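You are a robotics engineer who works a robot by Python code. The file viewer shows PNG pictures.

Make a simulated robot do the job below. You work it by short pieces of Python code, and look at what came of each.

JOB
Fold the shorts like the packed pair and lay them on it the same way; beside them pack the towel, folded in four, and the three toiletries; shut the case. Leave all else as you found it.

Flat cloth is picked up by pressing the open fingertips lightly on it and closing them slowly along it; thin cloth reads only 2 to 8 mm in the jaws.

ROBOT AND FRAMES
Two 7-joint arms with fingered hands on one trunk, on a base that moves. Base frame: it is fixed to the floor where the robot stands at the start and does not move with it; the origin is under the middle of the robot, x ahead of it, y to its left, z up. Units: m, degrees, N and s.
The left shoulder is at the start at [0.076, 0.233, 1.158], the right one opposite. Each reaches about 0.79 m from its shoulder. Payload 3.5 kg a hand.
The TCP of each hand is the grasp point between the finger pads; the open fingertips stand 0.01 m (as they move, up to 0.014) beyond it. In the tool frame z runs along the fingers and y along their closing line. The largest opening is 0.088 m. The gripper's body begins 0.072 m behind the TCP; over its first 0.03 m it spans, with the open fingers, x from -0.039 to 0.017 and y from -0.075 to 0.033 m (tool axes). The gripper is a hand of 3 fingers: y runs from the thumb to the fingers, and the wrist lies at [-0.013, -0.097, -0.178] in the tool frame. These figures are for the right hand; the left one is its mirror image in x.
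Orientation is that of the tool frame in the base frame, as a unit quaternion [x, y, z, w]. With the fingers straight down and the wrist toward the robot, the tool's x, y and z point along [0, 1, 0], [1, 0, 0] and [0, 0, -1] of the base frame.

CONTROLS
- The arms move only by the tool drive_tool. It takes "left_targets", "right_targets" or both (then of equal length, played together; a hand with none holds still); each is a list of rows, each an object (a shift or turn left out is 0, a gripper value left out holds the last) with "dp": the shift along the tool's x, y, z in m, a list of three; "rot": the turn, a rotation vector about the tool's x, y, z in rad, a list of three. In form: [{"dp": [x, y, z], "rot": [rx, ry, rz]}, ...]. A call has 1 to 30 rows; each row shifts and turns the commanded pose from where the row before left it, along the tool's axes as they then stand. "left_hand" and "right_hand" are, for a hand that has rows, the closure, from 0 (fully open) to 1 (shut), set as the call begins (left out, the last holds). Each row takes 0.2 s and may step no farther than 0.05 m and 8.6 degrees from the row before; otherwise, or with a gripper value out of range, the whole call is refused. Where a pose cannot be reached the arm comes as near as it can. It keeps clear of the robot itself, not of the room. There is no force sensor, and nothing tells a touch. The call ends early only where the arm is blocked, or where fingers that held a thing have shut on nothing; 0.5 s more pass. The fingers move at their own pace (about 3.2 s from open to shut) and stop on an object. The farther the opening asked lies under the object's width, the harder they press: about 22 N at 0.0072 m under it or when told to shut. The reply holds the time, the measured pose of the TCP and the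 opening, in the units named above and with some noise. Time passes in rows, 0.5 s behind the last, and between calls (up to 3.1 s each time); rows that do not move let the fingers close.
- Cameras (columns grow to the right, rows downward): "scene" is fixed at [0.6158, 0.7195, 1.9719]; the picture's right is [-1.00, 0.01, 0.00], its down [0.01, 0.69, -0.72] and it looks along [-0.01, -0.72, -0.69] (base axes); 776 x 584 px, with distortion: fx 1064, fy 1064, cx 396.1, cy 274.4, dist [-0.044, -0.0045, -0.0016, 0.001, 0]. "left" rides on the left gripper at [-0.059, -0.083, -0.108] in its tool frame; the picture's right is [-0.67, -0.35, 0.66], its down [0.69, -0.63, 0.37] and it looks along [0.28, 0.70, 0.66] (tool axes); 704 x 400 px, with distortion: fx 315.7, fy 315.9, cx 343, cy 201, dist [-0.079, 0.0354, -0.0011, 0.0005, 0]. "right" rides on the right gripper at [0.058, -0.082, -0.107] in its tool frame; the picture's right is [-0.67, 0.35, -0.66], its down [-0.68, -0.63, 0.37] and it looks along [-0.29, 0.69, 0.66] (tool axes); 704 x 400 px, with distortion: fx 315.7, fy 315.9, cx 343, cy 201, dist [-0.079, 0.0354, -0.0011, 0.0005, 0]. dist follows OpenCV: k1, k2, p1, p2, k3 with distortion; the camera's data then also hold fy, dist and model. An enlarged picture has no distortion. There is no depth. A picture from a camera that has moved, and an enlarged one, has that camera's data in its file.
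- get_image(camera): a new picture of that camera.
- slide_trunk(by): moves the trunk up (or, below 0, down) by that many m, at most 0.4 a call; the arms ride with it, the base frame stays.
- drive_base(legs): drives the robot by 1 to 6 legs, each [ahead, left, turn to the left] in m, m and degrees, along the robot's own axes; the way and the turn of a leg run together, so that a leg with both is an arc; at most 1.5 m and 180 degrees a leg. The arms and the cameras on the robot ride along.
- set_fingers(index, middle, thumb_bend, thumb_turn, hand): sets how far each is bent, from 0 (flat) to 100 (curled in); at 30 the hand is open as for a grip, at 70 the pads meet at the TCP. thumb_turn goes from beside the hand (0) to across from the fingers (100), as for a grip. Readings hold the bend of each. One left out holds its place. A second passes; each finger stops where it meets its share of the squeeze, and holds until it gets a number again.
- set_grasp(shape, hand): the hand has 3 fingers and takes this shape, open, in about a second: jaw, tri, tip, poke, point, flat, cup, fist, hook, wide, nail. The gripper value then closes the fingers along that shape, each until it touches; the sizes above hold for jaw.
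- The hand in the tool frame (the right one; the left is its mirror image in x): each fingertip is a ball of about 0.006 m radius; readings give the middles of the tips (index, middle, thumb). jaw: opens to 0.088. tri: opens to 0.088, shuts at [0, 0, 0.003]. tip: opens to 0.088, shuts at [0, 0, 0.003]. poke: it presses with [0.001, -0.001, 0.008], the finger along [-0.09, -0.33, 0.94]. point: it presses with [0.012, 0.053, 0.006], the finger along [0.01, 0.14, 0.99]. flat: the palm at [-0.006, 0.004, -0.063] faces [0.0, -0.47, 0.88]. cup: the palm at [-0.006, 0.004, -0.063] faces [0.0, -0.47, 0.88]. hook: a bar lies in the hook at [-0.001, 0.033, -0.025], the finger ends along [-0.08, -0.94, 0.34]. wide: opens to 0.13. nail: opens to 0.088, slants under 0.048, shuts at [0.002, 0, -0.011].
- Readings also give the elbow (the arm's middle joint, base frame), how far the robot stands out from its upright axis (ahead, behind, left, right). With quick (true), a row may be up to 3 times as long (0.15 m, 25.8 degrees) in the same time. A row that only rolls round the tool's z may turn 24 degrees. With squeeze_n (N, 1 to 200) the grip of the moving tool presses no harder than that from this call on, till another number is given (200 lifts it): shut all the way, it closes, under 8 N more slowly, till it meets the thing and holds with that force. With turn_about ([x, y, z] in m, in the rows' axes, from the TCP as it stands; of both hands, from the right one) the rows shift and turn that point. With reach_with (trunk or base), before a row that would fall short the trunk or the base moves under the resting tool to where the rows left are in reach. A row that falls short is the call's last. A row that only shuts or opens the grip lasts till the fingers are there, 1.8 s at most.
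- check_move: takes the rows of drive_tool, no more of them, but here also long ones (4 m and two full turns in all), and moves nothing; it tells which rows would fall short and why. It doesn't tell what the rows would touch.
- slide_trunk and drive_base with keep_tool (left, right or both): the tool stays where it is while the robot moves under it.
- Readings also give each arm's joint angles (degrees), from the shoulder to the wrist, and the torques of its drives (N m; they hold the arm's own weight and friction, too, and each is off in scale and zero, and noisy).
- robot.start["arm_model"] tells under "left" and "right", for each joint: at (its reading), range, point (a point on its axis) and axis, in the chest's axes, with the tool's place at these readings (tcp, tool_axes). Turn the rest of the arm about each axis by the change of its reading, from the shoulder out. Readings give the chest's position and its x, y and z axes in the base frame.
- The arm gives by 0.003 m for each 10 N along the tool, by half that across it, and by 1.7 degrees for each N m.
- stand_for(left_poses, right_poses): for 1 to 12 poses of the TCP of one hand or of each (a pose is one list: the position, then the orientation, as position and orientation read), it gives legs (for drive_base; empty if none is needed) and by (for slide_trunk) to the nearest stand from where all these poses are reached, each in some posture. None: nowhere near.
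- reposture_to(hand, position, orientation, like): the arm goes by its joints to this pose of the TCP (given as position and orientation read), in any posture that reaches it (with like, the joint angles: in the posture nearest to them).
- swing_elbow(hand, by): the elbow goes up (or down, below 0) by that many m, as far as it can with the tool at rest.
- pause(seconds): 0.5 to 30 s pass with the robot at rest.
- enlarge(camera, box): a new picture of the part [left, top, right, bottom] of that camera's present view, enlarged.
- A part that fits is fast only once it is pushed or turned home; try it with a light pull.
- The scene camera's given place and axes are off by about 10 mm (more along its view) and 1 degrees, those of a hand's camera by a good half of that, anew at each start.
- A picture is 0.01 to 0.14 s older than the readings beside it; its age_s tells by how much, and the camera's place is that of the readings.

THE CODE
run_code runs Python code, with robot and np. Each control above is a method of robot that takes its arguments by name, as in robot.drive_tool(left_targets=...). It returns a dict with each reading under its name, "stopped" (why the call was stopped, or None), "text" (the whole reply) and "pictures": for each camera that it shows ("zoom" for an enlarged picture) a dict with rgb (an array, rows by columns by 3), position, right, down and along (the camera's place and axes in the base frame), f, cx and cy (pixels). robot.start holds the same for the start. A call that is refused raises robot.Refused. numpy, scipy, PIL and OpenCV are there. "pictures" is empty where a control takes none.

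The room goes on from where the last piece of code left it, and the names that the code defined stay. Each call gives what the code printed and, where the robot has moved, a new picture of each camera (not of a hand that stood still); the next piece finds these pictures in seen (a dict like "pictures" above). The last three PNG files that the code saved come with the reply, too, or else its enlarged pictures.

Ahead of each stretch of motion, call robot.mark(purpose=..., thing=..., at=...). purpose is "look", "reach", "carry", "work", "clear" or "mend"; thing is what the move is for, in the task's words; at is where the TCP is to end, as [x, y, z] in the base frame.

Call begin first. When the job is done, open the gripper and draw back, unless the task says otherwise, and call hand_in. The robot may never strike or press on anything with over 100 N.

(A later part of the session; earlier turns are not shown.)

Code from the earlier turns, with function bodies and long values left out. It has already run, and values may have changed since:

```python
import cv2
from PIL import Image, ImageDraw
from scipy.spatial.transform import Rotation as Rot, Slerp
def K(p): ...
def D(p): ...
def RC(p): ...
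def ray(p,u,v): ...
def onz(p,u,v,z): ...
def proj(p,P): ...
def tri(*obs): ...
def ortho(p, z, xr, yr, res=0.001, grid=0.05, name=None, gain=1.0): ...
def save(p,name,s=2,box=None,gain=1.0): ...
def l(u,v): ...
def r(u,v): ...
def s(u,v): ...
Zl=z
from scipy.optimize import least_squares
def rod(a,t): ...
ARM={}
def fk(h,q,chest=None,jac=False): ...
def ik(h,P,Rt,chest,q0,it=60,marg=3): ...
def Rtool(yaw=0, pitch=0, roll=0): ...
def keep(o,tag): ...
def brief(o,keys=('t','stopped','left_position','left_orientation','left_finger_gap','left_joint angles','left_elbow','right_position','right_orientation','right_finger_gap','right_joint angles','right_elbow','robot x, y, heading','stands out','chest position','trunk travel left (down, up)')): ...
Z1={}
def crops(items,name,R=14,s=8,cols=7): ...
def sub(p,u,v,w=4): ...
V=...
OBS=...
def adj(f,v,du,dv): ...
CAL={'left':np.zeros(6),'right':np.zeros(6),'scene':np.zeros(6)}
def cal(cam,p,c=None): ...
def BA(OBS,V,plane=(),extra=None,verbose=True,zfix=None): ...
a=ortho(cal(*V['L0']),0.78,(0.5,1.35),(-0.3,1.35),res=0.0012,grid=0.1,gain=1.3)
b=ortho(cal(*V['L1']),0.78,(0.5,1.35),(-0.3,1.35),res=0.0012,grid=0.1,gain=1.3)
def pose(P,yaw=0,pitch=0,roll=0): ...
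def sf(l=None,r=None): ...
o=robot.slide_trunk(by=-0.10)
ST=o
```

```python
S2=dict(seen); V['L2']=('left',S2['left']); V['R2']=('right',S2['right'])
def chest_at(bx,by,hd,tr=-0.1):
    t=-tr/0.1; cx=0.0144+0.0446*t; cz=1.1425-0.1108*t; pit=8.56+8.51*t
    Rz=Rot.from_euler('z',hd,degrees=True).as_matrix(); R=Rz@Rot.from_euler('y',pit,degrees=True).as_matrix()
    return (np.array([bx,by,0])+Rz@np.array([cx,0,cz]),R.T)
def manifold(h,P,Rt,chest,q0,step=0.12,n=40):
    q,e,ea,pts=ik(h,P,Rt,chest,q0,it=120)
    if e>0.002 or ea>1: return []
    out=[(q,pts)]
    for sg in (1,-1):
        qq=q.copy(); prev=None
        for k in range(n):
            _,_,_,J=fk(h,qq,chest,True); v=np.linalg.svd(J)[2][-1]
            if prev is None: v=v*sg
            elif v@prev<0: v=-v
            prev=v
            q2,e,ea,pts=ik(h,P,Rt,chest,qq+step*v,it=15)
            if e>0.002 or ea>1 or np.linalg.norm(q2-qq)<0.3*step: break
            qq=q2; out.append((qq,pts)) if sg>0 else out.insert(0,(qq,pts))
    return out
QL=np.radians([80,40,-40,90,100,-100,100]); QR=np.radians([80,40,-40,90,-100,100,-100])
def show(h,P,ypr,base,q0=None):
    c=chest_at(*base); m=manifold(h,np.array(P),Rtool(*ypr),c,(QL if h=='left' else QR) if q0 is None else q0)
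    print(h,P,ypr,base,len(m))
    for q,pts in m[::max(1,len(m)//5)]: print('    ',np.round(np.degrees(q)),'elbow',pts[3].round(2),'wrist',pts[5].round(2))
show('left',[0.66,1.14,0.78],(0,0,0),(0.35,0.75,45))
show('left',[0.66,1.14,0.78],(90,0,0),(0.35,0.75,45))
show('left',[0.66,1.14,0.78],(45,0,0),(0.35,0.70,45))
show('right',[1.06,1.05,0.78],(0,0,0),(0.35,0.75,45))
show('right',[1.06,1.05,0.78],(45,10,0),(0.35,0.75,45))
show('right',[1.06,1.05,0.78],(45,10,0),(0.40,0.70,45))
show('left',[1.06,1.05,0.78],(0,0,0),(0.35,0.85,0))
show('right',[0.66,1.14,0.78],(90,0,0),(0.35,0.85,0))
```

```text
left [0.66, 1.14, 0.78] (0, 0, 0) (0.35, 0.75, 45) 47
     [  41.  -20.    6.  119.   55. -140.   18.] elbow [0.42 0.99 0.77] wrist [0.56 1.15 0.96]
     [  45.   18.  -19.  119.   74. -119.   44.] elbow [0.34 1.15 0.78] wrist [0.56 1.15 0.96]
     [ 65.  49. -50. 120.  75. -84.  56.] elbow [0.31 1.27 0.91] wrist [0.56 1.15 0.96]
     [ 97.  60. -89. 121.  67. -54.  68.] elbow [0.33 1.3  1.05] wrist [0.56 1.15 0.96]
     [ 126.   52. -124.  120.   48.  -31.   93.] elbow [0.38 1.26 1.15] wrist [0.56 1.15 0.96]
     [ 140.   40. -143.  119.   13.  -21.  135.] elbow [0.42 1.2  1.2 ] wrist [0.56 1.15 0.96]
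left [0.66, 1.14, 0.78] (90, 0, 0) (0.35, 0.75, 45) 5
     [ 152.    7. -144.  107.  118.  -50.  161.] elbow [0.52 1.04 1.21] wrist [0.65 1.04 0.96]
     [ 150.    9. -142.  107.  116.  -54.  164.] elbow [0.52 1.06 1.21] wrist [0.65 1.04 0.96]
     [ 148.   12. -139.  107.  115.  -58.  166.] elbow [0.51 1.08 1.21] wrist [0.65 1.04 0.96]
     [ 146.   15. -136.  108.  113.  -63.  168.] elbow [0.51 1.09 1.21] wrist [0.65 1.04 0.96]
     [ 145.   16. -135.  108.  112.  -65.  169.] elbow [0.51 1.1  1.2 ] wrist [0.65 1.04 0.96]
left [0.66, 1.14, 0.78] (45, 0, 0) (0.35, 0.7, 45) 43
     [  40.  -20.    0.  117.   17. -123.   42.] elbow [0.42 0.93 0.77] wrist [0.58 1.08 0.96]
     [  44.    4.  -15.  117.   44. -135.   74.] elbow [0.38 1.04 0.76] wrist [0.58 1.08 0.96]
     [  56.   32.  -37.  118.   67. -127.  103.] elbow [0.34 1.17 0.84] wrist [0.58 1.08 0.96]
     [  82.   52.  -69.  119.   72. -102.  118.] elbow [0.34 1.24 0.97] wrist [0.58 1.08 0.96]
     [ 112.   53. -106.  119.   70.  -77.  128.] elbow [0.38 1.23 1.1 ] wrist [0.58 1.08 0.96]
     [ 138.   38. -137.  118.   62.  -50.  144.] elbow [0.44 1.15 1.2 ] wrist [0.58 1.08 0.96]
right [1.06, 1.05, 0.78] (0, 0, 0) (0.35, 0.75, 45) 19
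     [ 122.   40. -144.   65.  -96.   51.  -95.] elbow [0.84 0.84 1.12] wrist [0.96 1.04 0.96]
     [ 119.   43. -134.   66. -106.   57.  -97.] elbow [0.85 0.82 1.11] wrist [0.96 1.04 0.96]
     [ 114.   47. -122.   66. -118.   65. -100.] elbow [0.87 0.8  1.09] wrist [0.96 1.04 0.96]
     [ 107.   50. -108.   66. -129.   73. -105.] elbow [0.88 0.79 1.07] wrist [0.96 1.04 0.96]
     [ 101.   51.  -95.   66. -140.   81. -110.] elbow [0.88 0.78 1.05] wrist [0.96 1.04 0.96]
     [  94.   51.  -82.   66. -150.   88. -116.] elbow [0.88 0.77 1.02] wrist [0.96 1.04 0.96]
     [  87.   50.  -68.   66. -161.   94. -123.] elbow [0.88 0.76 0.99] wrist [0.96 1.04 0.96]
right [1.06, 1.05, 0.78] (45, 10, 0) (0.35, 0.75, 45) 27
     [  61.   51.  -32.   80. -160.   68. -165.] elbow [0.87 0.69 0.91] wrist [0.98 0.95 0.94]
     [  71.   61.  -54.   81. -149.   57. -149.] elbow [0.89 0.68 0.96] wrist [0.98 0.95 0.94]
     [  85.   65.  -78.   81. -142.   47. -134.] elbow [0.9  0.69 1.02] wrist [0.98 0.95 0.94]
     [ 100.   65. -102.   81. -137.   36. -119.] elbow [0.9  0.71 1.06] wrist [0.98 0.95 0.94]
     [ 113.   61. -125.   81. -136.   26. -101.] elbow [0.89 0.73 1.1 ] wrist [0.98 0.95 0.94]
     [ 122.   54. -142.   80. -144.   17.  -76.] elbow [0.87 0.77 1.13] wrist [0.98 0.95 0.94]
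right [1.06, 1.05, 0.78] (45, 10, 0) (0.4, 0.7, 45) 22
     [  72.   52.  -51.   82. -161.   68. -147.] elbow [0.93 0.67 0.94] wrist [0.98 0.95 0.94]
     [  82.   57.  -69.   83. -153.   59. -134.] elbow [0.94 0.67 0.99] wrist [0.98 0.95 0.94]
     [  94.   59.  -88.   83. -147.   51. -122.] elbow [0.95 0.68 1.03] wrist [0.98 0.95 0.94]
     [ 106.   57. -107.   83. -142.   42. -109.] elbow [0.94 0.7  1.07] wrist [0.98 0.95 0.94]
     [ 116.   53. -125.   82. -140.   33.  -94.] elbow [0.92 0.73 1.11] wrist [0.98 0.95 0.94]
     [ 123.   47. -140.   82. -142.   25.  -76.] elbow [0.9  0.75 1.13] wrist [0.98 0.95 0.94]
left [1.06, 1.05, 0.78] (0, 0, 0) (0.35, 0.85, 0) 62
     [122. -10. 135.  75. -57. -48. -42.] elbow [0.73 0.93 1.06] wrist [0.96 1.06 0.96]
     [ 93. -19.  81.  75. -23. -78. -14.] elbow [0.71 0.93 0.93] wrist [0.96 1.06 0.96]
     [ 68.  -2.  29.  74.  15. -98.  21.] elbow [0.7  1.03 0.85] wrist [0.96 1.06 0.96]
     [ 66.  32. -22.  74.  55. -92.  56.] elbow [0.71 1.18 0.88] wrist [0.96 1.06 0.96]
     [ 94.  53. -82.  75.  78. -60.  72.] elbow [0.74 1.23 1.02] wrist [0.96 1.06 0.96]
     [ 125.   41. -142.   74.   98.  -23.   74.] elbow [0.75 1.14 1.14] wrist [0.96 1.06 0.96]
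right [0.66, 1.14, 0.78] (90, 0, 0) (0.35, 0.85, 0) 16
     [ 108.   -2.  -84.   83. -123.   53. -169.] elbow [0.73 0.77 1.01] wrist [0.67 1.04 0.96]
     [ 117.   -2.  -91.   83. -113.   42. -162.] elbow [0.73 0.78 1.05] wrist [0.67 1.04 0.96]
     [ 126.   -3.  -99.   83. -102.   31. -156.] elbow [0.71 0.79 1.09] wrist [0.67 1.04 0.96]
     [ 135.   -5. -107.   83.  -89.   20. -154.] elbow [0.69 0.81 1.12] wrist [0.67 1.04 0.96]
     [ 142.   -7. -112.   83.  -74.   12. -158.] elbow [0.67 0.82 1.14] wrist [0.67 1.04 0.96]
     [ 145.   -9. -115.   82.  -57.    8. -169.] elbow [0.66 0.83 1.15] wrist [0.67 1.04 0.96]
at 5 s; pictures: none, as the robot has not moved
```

```python
import time,itertools
def summ(h,P,ypr,base,q0=None):
    c=chest_at(*base); m=manifold(h,np.array(P),Rtool(*ypr),c,(QL if h=='left' else QR) if q0 is None else q0,step=0.2,n=25)
    if not m: return None
    rng=ARM[h]['rng']; mg=[np.degrees(np.minimum(q-rng[:,0],rng[:,1]-q).min()) for q,_ in m]; i=int(np.argmax(mg))
    return dict(n=len(m),marg=round(mg[i]),q=np.round(np.degrees(m[i][0])).astype(int).tolist(),el=m[i][1][3].round(2).tolist(),ymax=round(max(p[3][1] for _,p in m),2),ymin=round(min(p[3][1] for _,p in m),2))
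t0=time.time()
for hd,bx,by in [(45,0.38,0.65),(60,0.38,0.6),(60,0.38,0.68),(75,0.38,0.6),(75,0.38,0.68),(90,0.36,0.65),(90,0.36,0.72)]:
    print('BASE',bx,by,hd)
    for yl in (45,70,90): print('  L',yl,summ('left',[0.66,1.13,0.78],(yl,0,0),(bx,by,hd)),'\n        end',summ('left',[0.66,0.6,0.79],(yl,25,0),(bx,by-0.42,hd)))
    for yr in (45,70,90): print('  R',yr,summ('right',[1.06,1.04,0.78],(yr,0,0),(bx,by,hd)),'\n        end',summ('right',[1.06,0.68,0.79],(yr,25,0),(bx,by-0.42,hd)))
print(time.time()-t0)
```

```text
(0.35), 'ymin': np.float64(0.3)}
  R 70 None 
        end {'n': 1, 'marg': 3, 'q': [96, 45, -96, 53, -90, 7, -169], 'el': [0.9, 0.28, 1.01], 'ymax': np.float64(0.28), 'ymin': np.float64(0.28)}
  R 90 None 
        end {'n': 6, 'marg': 13, 'q': [97, 29, -128, 15, -134, -50, -75], 'el': [0.86, 0.33, 0.98], 'ymax': np.float64(0.34), 'ymin': np.float64(0.33)}
BASE 0.38 0.6 60
  L 45 {'n': 24, 'marg': 48, 'q': [70, 29, -45, 96, 63, -101, 79], 'el': [0.31, 1.07, 0.88], 'ymax': np.float64(1.11), 'ymin': np.float64(0.88)} 
        end {'n': 22, 'marg': 24, 'q': [36, 2, -37, 120, 8, -95, 59], 'el': [0.3, 0.47, 0.74], 'ymax': np.float64(0.68), 'ymin': np.float64(0.36)}
  L 70 {'n': 25, 'marg': 51, 'q': [83, 31, -61, 93, 71, -112, 119], 'el': [0.33, 1.09, 0.94], 'ymax': np.float64(1.1), 'ymin': np.float64(0.88)} 
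        end {'n': 17, 'marg': 28, 'q': [54, 6, -53, 110, 22, -136, 115], 'el': [0.35, 0.54, 0.79], 'ymax': np.float64(0.65), 'ymin': np.float64(0.37)}
  L 90 {'n': 26, 'marg': 28, 'q': [84, 24, -60, 86, 79, -132, 144], 'el': [0.36, 1.07, 0.93], 'ymax': np.float64(1.09), 'ymin': np.float64(0.89)} 
        end None
  R 45 {'n': 16, 'marg': 35, 'q': [104, 63, -109, 65, -109, 42, -137], 'el': [0.91, 0.71, 1.07], 'ymax': np.float64(0.75), 'ymin': np.float64(0.69)} 
        end None
  R 70 None 
        end {'n': 11, 'marg': 37, 'q': [88, 64, -90, 63, -126, 9, -135], 'el': [0.92, 0.27, 1.02], 'ymax': np.float64(0.28), 'ymin': np.float64(0.26)}
  R 90 None 
        end {'n': 8, 'marg': 23, 'q': [96, 56, -117, 41, -141, -35, -88], 'el': [0.91, 0.31, 1.02], 'ymax': np.float64(0.34), 'ymin': np.float64(0.3)}
BASE 0.38 0.68 60
  L 45 {'n': 25, 'marg': 37, 'q': [62, 18, -40, 107, 59, -120, 89], 'el': [0.33, 1.11, 0.83], 'ymax': np.float64(1.19), 'ymin': np.float64(0.93)} 
        end {'n': 21, 'marg': 21, 'q': [33, -1, -51, 123, 2, -105, 70], 'el': [0.31, 0.53, 0.74], 'ymax': np.float64(0.73), 'ymin': np.float64(0.39)}
  L 70 {'n': 26, 'marg': 33, 'q': [80, 24, -61, 102, 77, -131, 137], 'el': [0.35, 1.15, 0.91], 'ymax': np.float64(1.17), 'ymin': np.float64(0.94)} 
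        end None
  L 90 {'n': 15, 'marg': 18, 'q': [140, 12, -129, 94, 109, -67, 154], 'el': [0.46, 1.06, 1.17], 'ymax': np.float64(1.16), 'ymin': np.float64(0.99)} 
        end {'n': 3, 'marg': 4, 'q': [42, -19, -53, 96, 4, -155, 129], 'el': [0.4, 0.49, 0.77], 'ymax': np.float64(0.5), 'ymin': np.float64(0.48)}
  R 45 {'n': 17, 'marg': 40, 'q': [102, 79, -107, 85, -122, 43, -129], 'el': [0.94, 0.71, 1.08], 'ymax': np.float64(0.76), 'ymin': np.float64(0.68)} 
        end None
  R 70 None 
        end {'n': 11, 'marg': 27, 'q': [64, 76, -59, 81, -134, 18, -145], 'el': [0.94, 0.26, 0.99], 'ymax': np.float64(0.27), 'ymin': np.float64(0.25)}
  R 90 None 
        end {'n': 9, 'marg': 29, 'q': [98, 73, -118, 66, -134, -29, -106], 'el': [0.94, 0.32, 1.06], 'ymax': np.float64(0.35), 'ymin': np.float64(0.3)}
BASE 0.38 0.6 75
  L 45 {'n': 21, 'marg': 42, 'q': [105, 19, -86, 75, 76, -64, 79], 'el': [0.3, 1.05, 1.02], 'ymax': np.float64(1.05), 'ymin': np.float64(0.91)} 
        end {'n': 21, 'marg': 38, 'q': [82, 16, -76, 106, 33, -94, 108], 'el': [0.27, 0.61, 0.9], 'ymax': np.float64(0.63), 'ymin': np.float64(0.38)}
  L 70 {'n': 21, 'marg': 36, 'q': [111, 13, -93, 71, 82, -79, 111], 'el': [0.34, 1.04, 1.04], 'ymax': np.float64(1.04), 'ymin': np.float64(0.91)} 
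        end {'n': 20, 'marg': 27, 'q': [91, 4, -81, 95, 55, -127, 145], 'el': [0.34, 0.59, 0.93], 'ymax': np.float64(0.6), 'ymin': np.float64(0.41)}
  L 90 {'n': 21, 'marg': 28, 'q': [110, 5, -90, 61, 88, -96, 130], 'el': [0.37, 1.02, 1.03], 'ymax': np.float64(1.02), 'ymin': np.float64(0.92)} 
        end {'n': 9, 'marg': 12, 'q': [76, -11, -66, 80, 49, -152, 152], 'el': [0.38, 0.52, 0.87], 'ymax': np.float64(0.55), 'ymin': np.float64(0.45)}
  R 45 {'n': 19, 'marg': 41, 'q': [95, 90, -105, 81, -118, 41, -131], 'el': [0.93, 0.72, 1.09], 'ymax': np.float64(0.75), 'ymin': np.float64(0.68)} 
        end None
  R 70 None 
        end {'n': 11, 'marg': 30, 'q': [51, 85, -51, 78, -134, 14, -137], 'el': [0.94, 0.26, 1.0], 'ymax': np.float64(0.28), 'ymin': np.float64(0.25)}
  R 90 None 
        end {'n': 9, 'marg': 30, 'q': [89, 84, -113, 61, -134, -31, -103], 'el': [0.93, 0.32, 1.06], 'ymax': np.float64(0.35), 'ymin': np.float64(0.3)}
BASE 0.38 0.68 75
  L 45 {'n': 22, 'marg': 41, 'q': [108, 18, -89, 89, 73, -73, 98], 'el': [0.31, 1.13, 1.03], 'ymax': np.float64(1.13), 'ymin': np.float64(0.96)} 
        end {'n': 20, 'marg': 32, 'q': [98, 9, -91, 112, 47, -109, 137], 'el': [0.34, 0.69, 0.97], 'ymax': np.float64(0.69), 'ymin': np.float64(0.42)}
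  L 70 {'n': 22, 'marg': 34, 'q': [109, 11, -88, 84, 81, -94, 127], 'el': [0.35, 1.11, 1.03], 'ymax': np.float64(1.11), 'ymin': np.float64(0.95)} 
        end {'n': 13, 'marg': 15, 'q': [73, -8, -75, 98, 48, -148, 144], 'el': [0.36, 0.6, 0.85], 'ymax': np.float64(0.65), 'ymin': np.float64(0.48)}
  L 90 {'n': 22, 'marg': 26, 'q': [124, 3, -104, 75, 101, -90, 145], 'el': [0.39, 1.07, 1.09], 'ymax': np.float64(1.09), 'ymin': np.float64(0.93)} 
        end None
  R 45 {'n': 22, 'marg': 39, 'q': [93, 104, -106, 96, -125, 38, -126], 'el': [0.93, 0.72, 1.1], 'ymax': np.float64(0.74), 'ymin': np.float64(0.68)} 
        end None
  R 70 None 
        end {'n': 9, 'marg': 28, 'q': [14, 89, -15, 90, -136, 14, -139], 'el': [0.94, 0.26, 1.0], 'ymax': np.float64(0.27), 'ymin': np.float64(0.25)}
  R 90 None 
        end {'n': 13, 'marg': 34, 'q': [87, 98, -113, 77, -127, -32, -114], 'el': [0.94, 0.33, 1.08], 'ymax': np.float64(0.36), 'ymin': np.float64(0.3)}
BASE 0.36 0.65 90
  L 45 {'n': 17, 'marg': 14, 'q': [114, -9, -90, 52, 85, -57, 68], 'el': [0.31, 1.01, 1.03], 'ymax': np.float64(1.01), 'ymin': np.float64(0.94)} 
        end {'n': 18, 'marg': 18, 'q': [106, -5, -91, 91, 40, -82, 120], 'el': [0.28, 0.6, 0.99], 'ymax': np.float64(0.6), 'ymin': np.float64(0.46)}
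  L 70 {'n': 9, 'marg': 6, 'q': [115, -17, -88, 44, 83, -75, 97], 'el': [0.34, 0.98, 1.02], 'ymax': np.float64(0.98), 'ymin': np.float64(0.96)} 
        end {'n': 7, 'marg': 5, 'q': [108, -18, -89, 77, 59, -111, 143], 'el': [0.34, 0.56, 0.98], 'ymax': np.float64(0.56), 'ymin': np.float64(0.54)}
  L 90 None 
        end None
  R 45 {'n': 23, 'marg': 29, 'q': [56, 118, -87, 90, -102, 20, -131], 'el': [0.88, 0.77, 1.13], 'ymax': np.float64(0.83), 'ymin': np.float64(0.73)} 
        end None
  R 70 None 
        end {'n': 23, 'marg': 28, 'q': [-27, 118, -23, 82, -65, -35, -144], 'el': [0.88, 0.39, 1.12], 'ymax': np.float64(0.5), 'ymin': np.float64(0.35)}
  R 90 {'n': 17, 'marg': 27, 'q': [-33, 119, -19, 67, -137, -45, -82], 'el': [0.87, 0.82, 1.12], 'ymax': np.float64(0.91), 'ymin': np.float64(0.79)} 
        end {'n': 21, 'marg': 42, 'q': [-6, 105, -31, 66, -121, -44, -107], 'el': [0.9, 0.36, 1.07], 'ymax': np.float64(0.4), 'ymin': np.float64(0.32)}
BASE 0.36 0.72 90
  L 45 {'n': 16, 'marg': 15, 'q': [117, -8, -91, 69, 79, -63, 88], 'el': [0.31, 1.08, 1.04], 'ymax': np.float64(1.09), 'ymin': np.float64(0.98)} 
        end {'n': 15, 'marg': 11, 'q': [101, -12, -89, 96, 42, -98, 125], 'el': [0.3, 0.65, 0.96], 'ymax': np.float64(0.65), 'ymin': np.float64(0.53)}
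  L 70 {'n': 10, 'marg': 8, 'q': [117, -15, -88, 61, 84, -84, 115], 'el': [0.34, 1.06, 1.03], 'ymax': np.float64(1.06), 'ymin': np.float64(1.0)} 
        end None
  L 90 None 
        end None
  R 45 {'n': 36, 'marg': 21, 'q': [45, 126, -89, 98, -108, 6, -114], 'el': [0.86, 0.82, 1.17], 'ymax': np.float64(0.84), 'ymin': np.float64(0.72)} 
        end None
  R 70 None 
        end {'n': 23, 'marg': 28, 'q': [32, 119, -87, 93, -69, -42, -143], 'el': [0.88, 0.42, 1.14], 'ymax': np.float64(0.57), 'ymin': np.float64(0.34)}
  R 90 {'n': 19, 'marg': 27, 'q': [28, 120, -83, 78, -136, -46, -92], 'el': [0.88, 0.85, 1.14], 'ymax': np.float64(0.97), 'ymin': np.float64(0.81)} 
        end {'n': 21, 'marg': 34, 'q': [37, 113, -93, 75, -97, -60, -117], 'el': [0.89, 0.43, 1.11], 'ymax': np.float64(0.5), 'ymin': np.float64(0.41)}
1.732076644897461
at 5 s; pictures: none, as the robot has not moved
```

```python
def base_now(): return np.array(ST['robot x, y, heading'],float)
def leg_to(x,y,hd,frm=None):
    # one leg [ahead,left,turn] (an arc) that ends at the given stand
    b=base_now() if frm is None else np.array(frm,float); th=np.radians(b[2]); d=np.array([x-b[0],y-b[1]])
    dl=np.array([np.cos(th)*d[0]+np.sin(th)*d[1],-np.sin(th)*d[0]+np.cos(th)*d[1]]); a=np.radians(hd-b[2])
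    if abs(a)>1e-4:
        M=np.array([[np.sin(a),-(1-np.cos(a))],[1-np.cos(a),np.sin(a)]])/a; dl=np.linalg.solve(M,dl)
    return [round(float(dl[0]),4),round(float(dl[1]),4),round(float(np.degrees(a)),2)]
lg=leg_to(0.25,0.55,35); print(lg)
robot.mark(purpose='reach',thing='shorts',at=[0.63,0.93,1.05])
o=robot.drive_base(legs=[lg]); ST=o; brief(o)
```

```text
[0.1602, 0.0036, 34.8]
t 7.8
stopped None
left_position [0.6213, 0.9386, 1.054]
left_orientation [0.456, 0.89, -0.002, -0.001]
left_finger_gap 0.0877
left_joint angles [128.7, 64.2, -75.1, 110.3, 118.9, -106.1, 109.2]
left_elbow [0.303, 1.058, 1.188]
right_position [0.6514, 0.5489, 1.1563]
right_orientation [0.458, 0.889, -0.001, -0.002]
right_finger_gap 0.0877
right_joint angles [137.3, 97.2, -48.4, 128.3, -115.8, 139.5, -164.0]
right_elbow [0.69, 0.266, 1.182]
robot x, y, heading [0.2449, 0.5505, 35.2]
stands out [0.6, 0.25, 0.44, 0.56]
chest position [0.2964, 0.5861, 1.0314]
trunk travel left (down, up) [-0.119, 0.335]
at 8 s; pictures: scene, right, left
```

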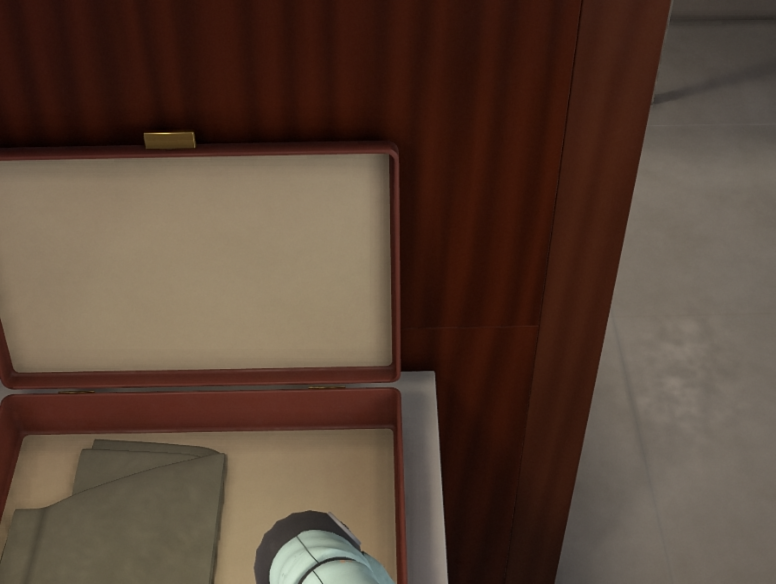

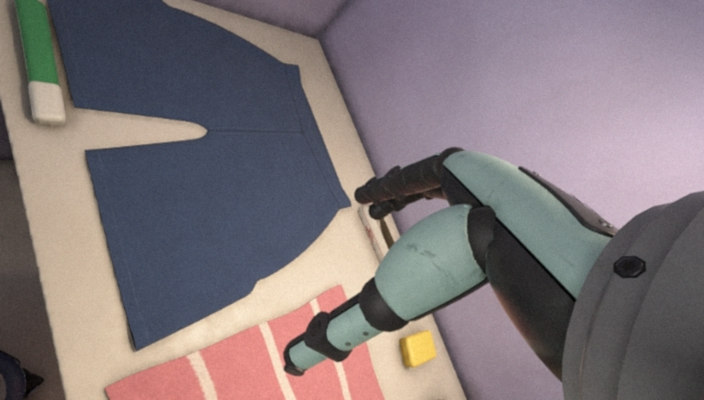

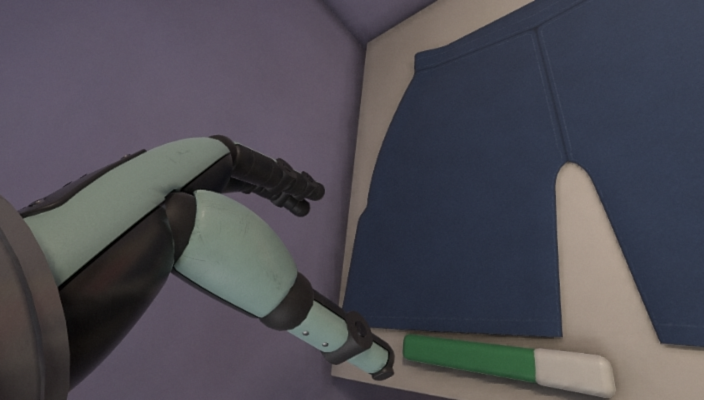

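```python
S3=dict(seen); V['L3']=('left',S3['left']); V['R3']=('right',S3['right'])
Z3={}
Z3['hem']=robot.enlarge(camera='left',box=[300,230,480,400])['pictures']['zoom']
Z3['waist']=robot.enlarge(camera='left',box=[340,10,500,130])['pictures']['zoom']
save(Z3['hem'],'z1.png',1.8,gain=1.8)
NEW={
'tw_nl':{'L2':(621,312),'R2':(102,138),'R3':(106,386)},
'tw_fl':{'L2':(409,119),'R2':(249,54),'R3':(342,285)},
'tw_nr':{'R2':(232,245)},
'tw_fr':{'R2':(325,132)},
'sh_hemR':{'L2':(559.5,295),'R2':(108,110),'R3':(136,350)},
'sh_wR':{'L2':(328,144),'R3':(351,205)},
'sh_inR':{'L3':(660,343),'R3':(85.5,151)},
'sh_inL':{'L3':(562,337),'R3':(75,106)},
'sh_wL':{'L3':(415,54),'R3':(298,65)},
'corner':{'L3':(367,44),'R3':(320,39)},
'fly':{'L3':(538,28),'R3':(303,131)},
'crotch':{'L3':(569,162),'R3':(207,131)},
}
it=[]
for f,d in NEW.items():
    for v,uv in d.items():
        OBS.setdefault(f,{})[v]=uv; it.append((f+' '+v,V[v][1],*uv))
crops(it,'c.png',R=12,s=8,cols=7)
```

```text
at 8 s; pictures: z1.png, c.png
```

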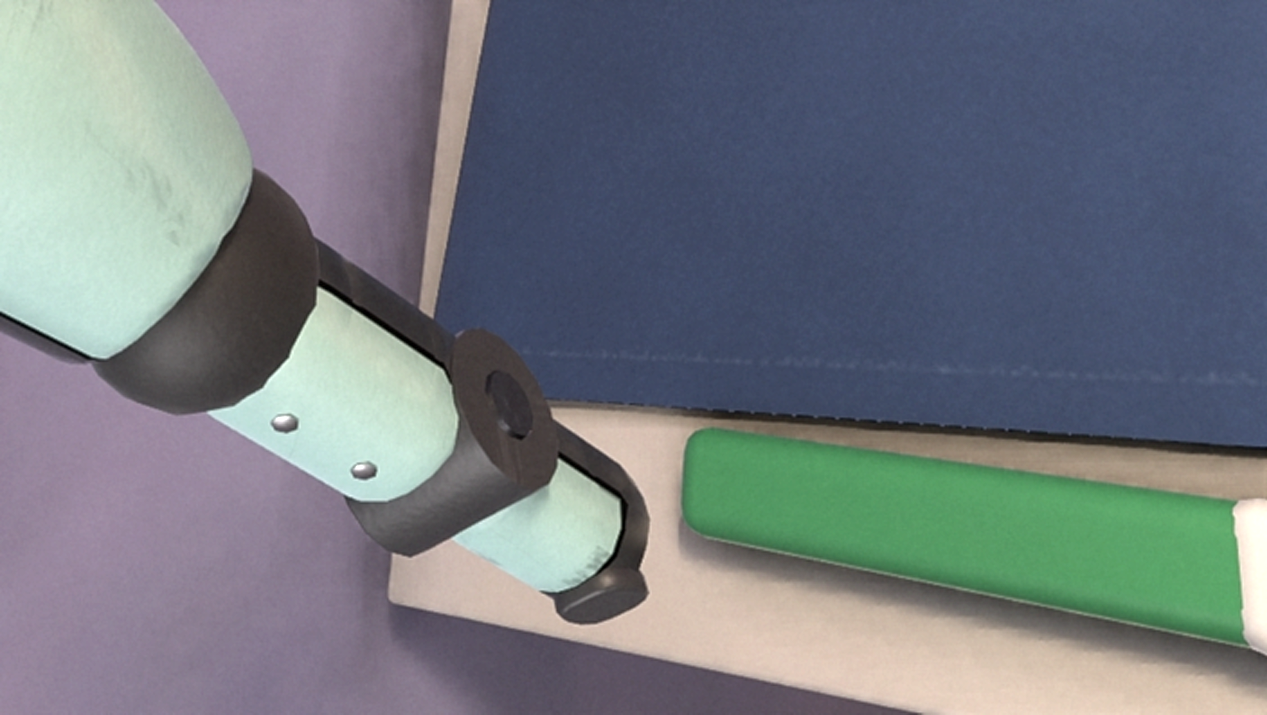

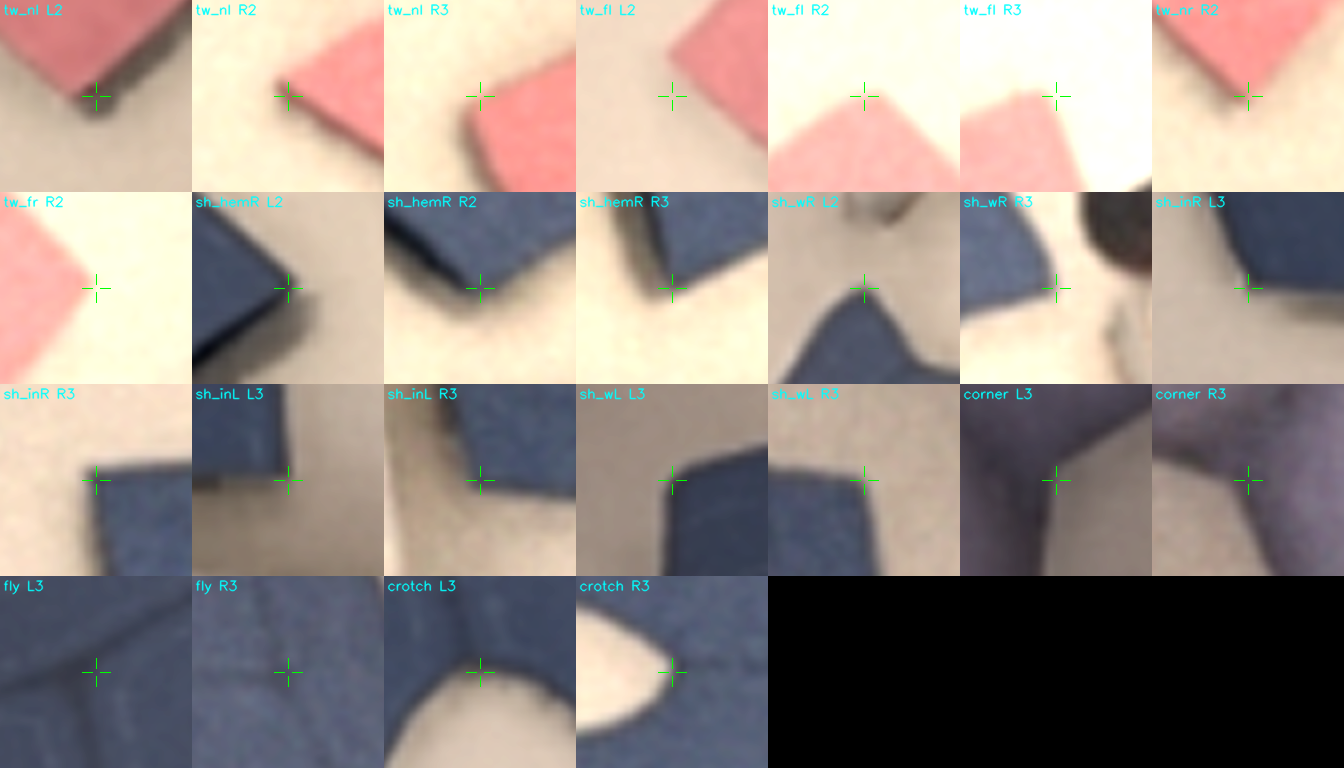

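```python
adj('tw_nl','L2',-22,6); adj('tw_nl','R2',-8,-12); adj('tw_nl','R3',-12,12); adj('tw_fl','L2',-7,-43); adj('tw_fl','R2',8,-11); adj('tw_fl','R3',-14,-9)
adj('tw_nr','R2',-5,6); adj('tw_fr','R2',-2,-6); adj('sh_hemR','L2',10,-5); adj('sh_hemR','R2',0,4); adj('sh_hemR','R3',-2,4); adj('sh_wR','L2',1,-2); adj('sh_wR','R3',-1,4)
adj('sh_inR','R3',-8,-9); adj('sh_inL','L3',1,-5); adj('sh_inL','R3',-4,6); adj('sh_wL','L3',-2,-8); adj('sh_wL','R3',0,1); adj('corner','L3',0,-18); adj('corner','R3',-16,0)
adj('fly','L3',-18,-2); adj('fly','R3',-6,4); adj('crotch','L3',-8,-2); adj('crotch','R3',-1,-8)
PL={'tw_nr':.003,'tw_fr':.003,'tw_fl':.003,'tw_nl':.003,'tab_nr':0,'corner':0}
ZT,PTS=BA(OBS,V,PL)
a=ortho(cal(*V['L3']),ZT+0.006,(0.5,1.28),(0.45,1.25),res=0.0011,grid=0.05,gain=1.5)
b=ortho(cal(*V['R3']),ZT+0.006,(0.5,1.28),(0.45,1.25),res=0.0011,grid=0.05,gain=1.2)
Image.fromarray(np.hstack([a,b])).save('o.png')
p=cal(*V['L3'])
print('wall line',[onz(p,u,v,ZT) for u,v in [(367,42),(357,130),(347,225),(331,375)]])
```

```text
rms 0.6042777574676189 table z 0.7746410003035664 +- 0.004760944330238634
left [-0.0834 -0.4246  1.1111] [ 0.0066 -0.0017 -0.0012]
right [-0.0529  0.0126 -0.1363] [-0.0044 -0.0016 -0.0106]
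scene [0.9853 0.4836 0.4166] [-0.0018  0.0019 -0.0048]
tw_nr [0.5863 0.2558 0.7778] {'L0': [0.0, -0.1], 'R0': [-0.2, 0.1], 'R1': [0.7, 0.1], 'R2': [-0.5, -0.2]}
tw_fr [0.9879 0.2556 0.7774] {'L0': [-0.2, -0.3], 'L1': [0.3, -0.0], 'R1': [0.1, -0.1], 'R2': [-0.4, -0.2]}
tw_fl [0.9833 0.5058 0.7781] {'L1': [-0.4, -0.1], 'R1': [-0.3, -0.3], 'L2': [0.2, 0.5], 'R2': [0.6, 0.6], 'R3': [0.1, 0.1]}
tw_nl [0.5828 0.5056 0.777 ] {'L1': [0.0, -0.4], 'R1': [0.1, -0.6], 'L2': [0.1, -0.0], 'R2': [-0.3, -0.0], 'R3': [-0.2, 0.0]}
sh_hemR [0.6195 0.5316 0.7824] {'L1': [0.2, -0.2], 'R1': [1.1, 0.2], 'L2': [-0.2, 0.7], 'R2': [-0.4, -0.2], 'R3': [0.2, 0.1]}
sh_wR [1.0948 0.6613 0.7824] {'L1': [0.1, 0.3], 'R1': [0.1, 0.0], 'L2': [-0.2, 0.1], 'R3': [0.2, 0.1]}
tab_nr [ 0.5658 -0.2816  0.7748] {'R0': [0.4, 0.0], 'S': [0.1, 0.3]}
pk_fold [ 0.8547 -0.1225  0.7928] {'L0': [-0.2, 0.5], 'R0': [-0.9, 0.3], 'S': [-0.3, -1.0]}
pk_hem [ 1.039  -0.1505  0.782 ] {'L0': [-0.1, 0.1], 'R0': [-0.1, 0.1], 'S': [-0.0, -0.1]}
pk_hem2 [ 1.0515 -0.131   0.7859] {'L0': [0.4, 0.0], 'R0': [0.2, -0.5], 'S': [-0.0, 0.1]}
pk_w [ 1.118  -0.0326  0.7876] {'L0': [0.4, -0.2], 'R0': [1.3, -0.5], 'S': [0.1, 0.4]}
sh_inR [0.6139 0.815  0.7731] {'L3': [0.0, -0.1], 'R3': [-0.2, 0.0]}
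sh_inL [0.6127 0.8834 0.7754] {'L3': [-0.0, 0.1], 'R3': [0.1, 0.0]}
sh_wL [1.0872 1.0503 0.7894] {'L3': [0.1, 0.1], 'R3': [0.2, -0.1]}
corner [1.2297 1.1885 0.7747] {'L3': [-0.4, -0.1], 'R3': [-0.3, 0.5]}
fly [1.0285 0.8579 0.7783] {'L3': [-0.2, -0.3], 'R3': [-0.5, 0.2]}
crotch [0.8011 0.8532 0.7758] {'L3': [-0.0, -0.1], 'R3': [-0.2, 0.1]}
wall line [array([1.2276, 1.1873, 0.7746]), array([0.9713, 1.1846, 0.7746]), array([0.7695, 1.1805, 0.7746]), array([0.5359, 1.1759, 0.7746])]
at 8 s; pictures: o.png
```

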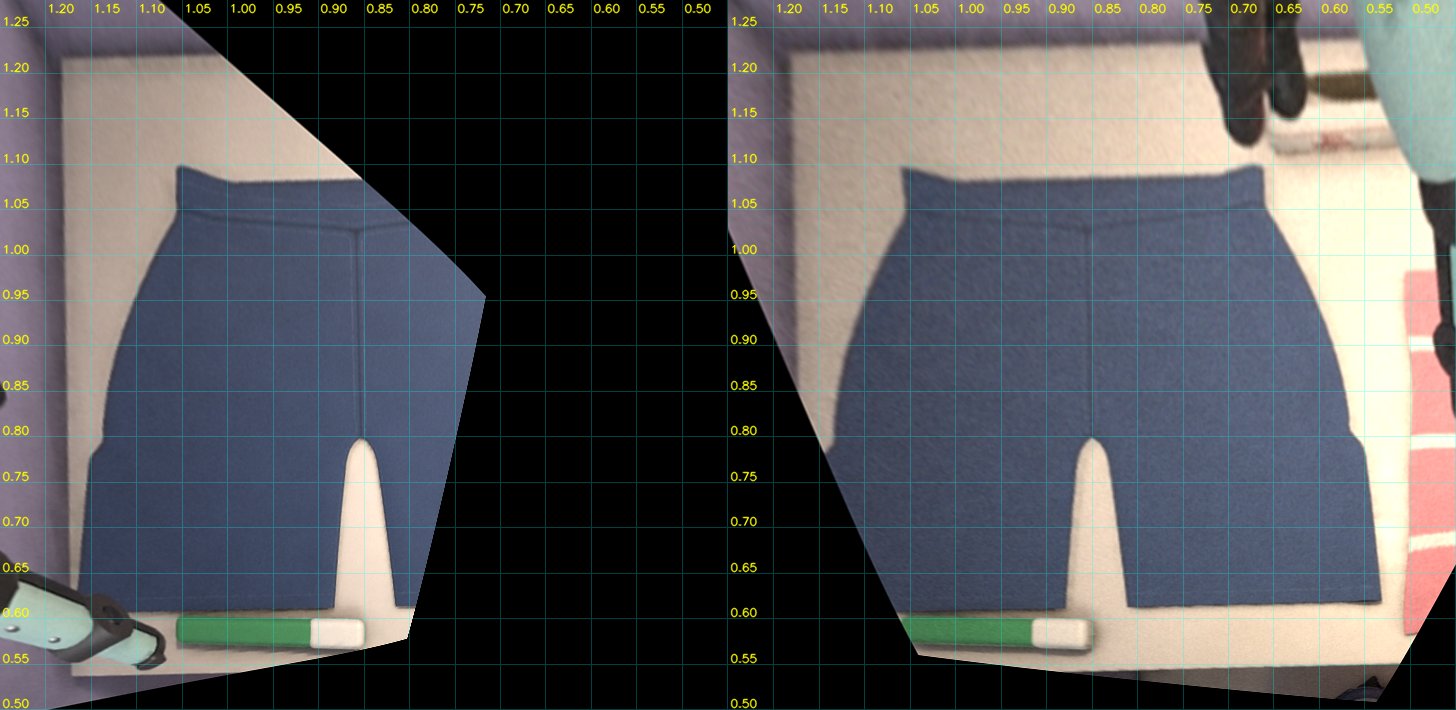

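```python
def TR(h,st=None):
    st=ST if st is None else st
    return np.array(st[h+'_position'],float),Rot.from_quat(st[h+'_orientation']).as_matrix()
tiles=[]; ZF={}
for h,boxes in (('left',[[270,160,350,230],[340,330,420,399]]),('right',[[335,165,415,235],[260,325,340,395]])):
    P,R=TR(h); tips=np.array(ST[h+'_fingertips'])@R.T+P; row=[]
    for i,b in enumerate(boxes):
        z=robot.enlarge(camera=h,box=b)['pictures']['zoom']; ZF[h,i]=z
        im=np.clip(z['rgb']*1.8,0,255).astype(np.uint8).copy()
        for pp,col in ((z,(255,0,0)),(cal(h,z),(0,255,0))):
            for t in tips:
                uv=proj(pp,t)[0]; d=(t-pp['position'])@pp['along']
                cv2.circle(im,(int(uv[0]),int(uv[1])),int(0.006*pp['f']/d),col,1,cv2.LINE_AA)
        row.append(im)
    tiles.append(np.hstack(row))
Image.fromarray(np.vstack(tiles)).save('c.png'); print(tiles[0].shape)
```

```text
(397, 1408, 3)
at 8 s; pictures: c.png
```

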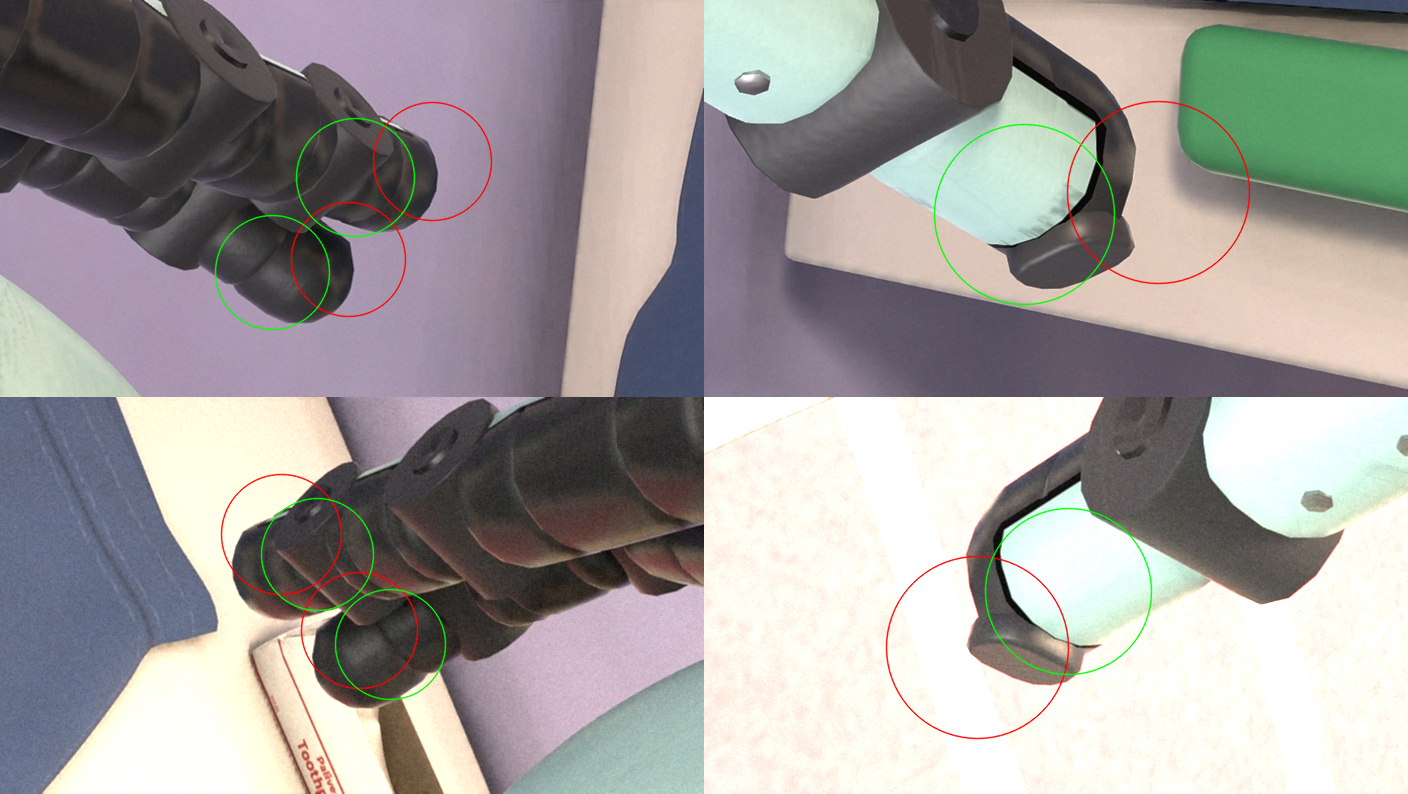

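```python
FIX=[]
for h,obs in (('left',[(0,0,(385,180),8),(0,1,(300,272),8),(1,2,(358,200),16)]),('right',[(0,0,(286,171),8),(0,1,(366,259),8),(1,2,(336,200),16)])):
    P,R=TR(h); tips=np.array(ST[h+'_fingertips'])@R.T+P
    for zi,ti,uv,sg in obs: FIX.append((h,ZF[h,zi],tips[ti],np.array(uv,float),sg))
def BA(OBS,V,plane=(),verbose=True,zfix=None):
    feats=[f for f in OBS if len(OBS[f])>=2]
    X0=[tri(*[(cal(V[v][0],V[v][1]),*uv) for v,uv in OBS[f].items()])[0] for f in feats]
    cams=['left','right','scene']; vs=[v for v in V if V[v][0]!='scene']
    nf=len(feats)
    x0=np.r_[np.concatenate([CAL[c] for c in cams]),0.775,np.ravel(X0),np.zeros(6*len(vs))]
    sig={'left':[0.01]*3+[0.004]*3,'right':[0.01]*3+[0.004]*3,'scene':[0.014]*3+[0.008,0.008,0.015]}
    def res(x):
        C={c:x[6*i:6*i+6] for i,c in enumerate(cams)}; zt=x[18]; X=x[19:19+3*nf].reshape(-1,3); E=x[19+3*nf:].reshape(-1,6)
        PV={v:cal(V[v][0],V[v][1],C[V[v][0]]+(E[vs.index(v)] if v in vs else 0)) for v in V}; r=[]
        for f,P in zip(feats,X):
            for v,uv in OBS[f].items(): r+=list((proj(PV[v],P)[0]-uv)/0.5)
        for f,P in zip(feats,X):
            if f in plane: r.append((P[2]-zt-plane[f])/0.0015)
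        for c in cams: r+=list(C[c]/sig[c])
        r+=list((E/np.array([0.0012]*3+[0.0007]*3)).ravel())
        for h,z,t,uv,sg in FIX: r+=list((proj(cal(h,z,C[h]),t)[0]-uv)/sg)
        if zfix is not None: r.append((zt-zfix)/0.0005)
        return np.array(r)
    s=least_squares(res,x0,loss='soft_l1',x_scale=0.01)
    x=s.x; cov=np.linalg.inv(s.jac.T@s.jac)
    for i,c in enumerate(cams): CAL[c]=x[6*i:6*i+6].copy()
    XX=x[19:19+3*nf].reshape(-1,3)
    if verbose:
        print('rms',np.sqrt(np.mean(s.fun**2)),'table z',x[18],'+-',np.sqrt(cov[18,18]))
        for c in cams: print(c,np.degrees(CAL[c][:3]),CAL[c][3:])
        for f,P in zip(feats,XX): print(f,P,max(np.abs(proj(cal(*V[v]),P)[0]-uv).max().round(1) for v,uv in OBS[f].items()))
        print([np.round(proj(cal(h,z),t)[0]-uv) for h,z,t,uv,sg in FIX])
    return x[18],dict(zip(feats,XX))
ZT,PTS=BA(OBS,V,PL)
p=cal(*V['L3'])
print('wall line',[onz(p,u,v,ZT) for u,v in [(367,42),(357,130),(347,225),(331,375)]])
```

```text
rms 0.5701266441649602 table z 0.7786274486682313 +- 0.001908293889749045
left [-0.1277 -0.4334  1.1816] [ 0.0039 -0.0017 -0.0031]
right [-0.0811  0.0696 -0.1416] [-0.0016 -0.003  -0.0128]
scene [0.9129 0.4848 0.4358] [-0.0018  0.0014 -0.0075]
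tw_nr [0.5863 0.2564 0.7818] 0.6
tw_fr [0.9877 0.2562 0.7812] 0.5
tw_fl [0.9823 0.5063 0.7823] 0.6
tw_nl [0.5826 0.5061 0.7809] 0.6
sh_hemR [0.6191 0.532  0.7867] 1.0
sh_wR [1.0944 0.6619 0.7857] 0.3
tab_nr [ 0.5659 -0.281   0.7789] 0.5
pk_fold [ 0.8545 -0.1217  0.7969] 1.0
pk_hem [ 1.0388 -0.1496  0.7861] 0.1
pk_hem2 [ 1.0512 -0.1301  0.79  ] 0.6
pk_w [ 1.1176 -0.0317  0.7917] 1.3
sh_inR [0.6138 0.8157 0.7759] 0.6
sh_inL [0.6125 0.8841 0.7784] 0.3
sh_wL [1.0883 1.0518 0.7922] 0.2
corner [1.2292 1.1892 0.7787] 0.4
fly [1.0293 0.8589 0.7812] 0.4
crotch [0.8013 0.854  0.7786] 0.4
[array([-1.,  0.]), array([0., 2.]), array([-2.,  3.]), array([6., 1.]), array([-1.,  1.]), array([-3., -2.])]
wall line [array([1.2266, 1.1878, 0.7786]), array([0.9701, 1.1847, 0.7786]), array([0.7685, 1.1803, 0.7786]), array([0.5355, 1.1755, 0.7786])]
at 8 s; pictures: none, as the robot has not moved
```

```python
def Tb(b):
    return np.array([b[0],b[1],0.]),Rot.from_euler('z',b[2],degrees=True).as_matrix()
def remap(P,R,bfrom,bto):
    t1,R1=Tb(bfrom); t2,R2=Tb(bto); M=R2@R1.T
    return M@(np.array(P,float)-t1)+t2,M@R
def rows_from(P0,R0,poses):
    rows=[]
    for P,R in poses:
        P=np.array(P,float)
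        rows.append({'dp':[round(float(v),5) for v in R0.T@(P-P0)],'rot':[round(float(v),5) for v in Rot.from_matrix(R0.T@R).as_rotvec()]}); P0,R0=P,R
    return rows
def chk(l=None,r=None,pr=True):
    # l, r: lists of (P,(yaw,pitch,roll),base)
    kw={}
    for h,w in (('left',l),('right',r)):
        if w is None: continue
        ps=[remap(P,Rtool(*y),base_now() if b is None else b,base_now()) for P,y,b in w]
        kw[h+'_targets']=rows_from(*TR(h),ps)
    o=robot.check_move(**kw)
    if pr: print(o['text'])
    return o
def foldplan(B1,B2,yr=45,pa=30,pe=20):
    l=[([0.655,1.10,0.88],(5,0,15),B1),([0.655,1.138,0.79],(5,0,15),B1),([0.657,1.02,0.94],(5,0,15),B1),([0.66,0.85,1.06],(5,10,15),B1),([0.66,0.85,1.06],(5,10,15),B2),([0.662,0.70,0.95],(5,0,15),B2),([0.665,0.572,0.80],(5,0,10),B2)]
    r=[([1.04,1.0,0.88],(yr,0,0),B1),([1.063,1.028,0.79],(yr,0,0),B1),([1.064,0.96,0.88],(yr,pa/2,0),B1),([1.066,0.86,0.945],(yr,pa,0),B1),([1.066,0.86,0.945],(yr,pa,0),B2),([1.067,0.77,0.88],(yr,pa,0),B2),([1.069,0.698,0.80],(yr,pe,0),B2)]
    return l,r
for B1,B2,yr in [((0.38,0.58,65),(0.38,0.33,60),45),((0.38,0.58,65),(0.38,0.33,60),60),((0.38,0.58,70),(0.38,0.35,70),45),((0.38,0.58,60),(0.38,0.36,50),45)]:
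    print(B1,B2,yr); o=chk(*foldplan(B1,B2,yr))
print({k:v for k,v in o.items() if k!='text'})
```

```text
(0.38, 0.58, 65) (0.38, 0.33, 60) 45
left hand would fall short: row 4 (row 4: the arm would meet the robot's body; short by 0.009 m and 0.0 degrees; another posture of the arm reaches the last pose; with reach_with the robot looks for a place from which the rows are in reach)
right hand would fall short: row 6, 7 (row 6: joint 5 at its end (1 is at the shoulder); short by 0.036 m and 0.0 degrees; another posture of the arm reaches the last pose; with reach_with the robot looks for a place from which the rows are in reach)
left fingertips at the last pose, as now bent (base frame): [[0.648, 0.629, 0.799], [0.653, 0.642, 0.801], [0.556, 0.667, 0.801]]
right fingertips at the last pose, as now bent (base frame): [[1.066, 0.616, 0.818], [1.072, 0.603, 0.817], [0.98, 0.579, 0.784]]
(0.38, 0.58, 65) (0.38, 0.33, 60) 60
left hand would fall short: row 4 (row 4: the arm would meet the robot's body; short by 0.009 m and 0.0 degrees; another posture of the arm reaches the last pose; with reach_with the robot looks for a place from which the rows are in reach)
left fingertips at the last pose, as now bent (base frame): [[0.648, 0.629, 0.799], [0.653, 0.642, 0.801], [0.556, 0.667, 0.801]]
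right fingertips at the last pose, as now bent (base frame): [[1.059, 0.626, 0.818], [1.068, 0.616, 0.817], [0.986, 0.568, 0.784]]
(0.38, 0.58, 70) (0.38, 0.35, 70) 45
right hand would fall short: row 6, 7 (row 6: joint 5 at its end (1 is at the shoulder); short by 0.064 m and 1.0 degrees; another posture of the arm reaches the last pose; with reach_with the robot looks for a place from which the rows are in reach)
left fingertips at the last pose, as now bent (base frame): [[0.644, 0.541, 0.799], [0.651, 0.553, 0.801], [0.56, 0.594, 0.801]]
right fingertips at the last pose, as now bent (base frame): [[1.053, 0.456, 0.817], [1.057, 0.442, 0.817], [0.962, 0.434, 0.784]]
(0.38, 0.58, 60) (0.38, 0.36, 50) 45
left hand would fall short: row 4, 5 (row 4: the arm would meet the robot's body; short by 0.022 m and 1.0 degrees; another posture of the arm reaches the last pose; with reach_with the robot looks for a place from which the rows are in reach)
right hand would fall short: row 6, 7 (row 6: joint 5 at its end (1 is at the shoulder); short by 0.025 m and 0.0 degrees; another posture of the arm reaches the last pose; with reach_with the robot looks for a place from which the rows are in reach)
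left fingertips at the last pose, as now bent (base frame): [[0.62, 0.669, 0.799], [0.623, 0.682, 0.801], [0.523, 0.691, 0.801]]
right fingertips at the last pose, as now bent (base frame): [[1.034, 0.729, 0.818], [1.042, 0.717, 0.817], [0.956, 0.678, 0.785]]
{'stopped': None, 'left hand would fall short': "row 4, 5 (row 4: the arm would meet the robot's body; short by 0.022 m and 1.0 degrees; another posture of the arm reaches the last pose; with reach_with the robot looks for a place from which the rows are in reach)", 'right hand would fall short': 'row 6, 7 (row 6: joint 5 at its end (1 is at the shoulder); short by 0.025 m and 0.0 degrees; another posture of the arm reaches the last pose; with reach_with the robot looks for a place from which the rows are in reach)', 'left fingertips at the last pose, as now bent (base frame)': [[0.62, 0.669, 0.799], [0.623, 0.682, 0.801], [0.523, 0.691, 0.801]], 'right fingertips at the last pose, as now bent (base frame)': [[1.034, 0.729, 0.818], [1.042, 0.717, 0.817], [0.956, 0.678, 0.785]], 'pictures': {}}
at 8 s; pictures: scene
```

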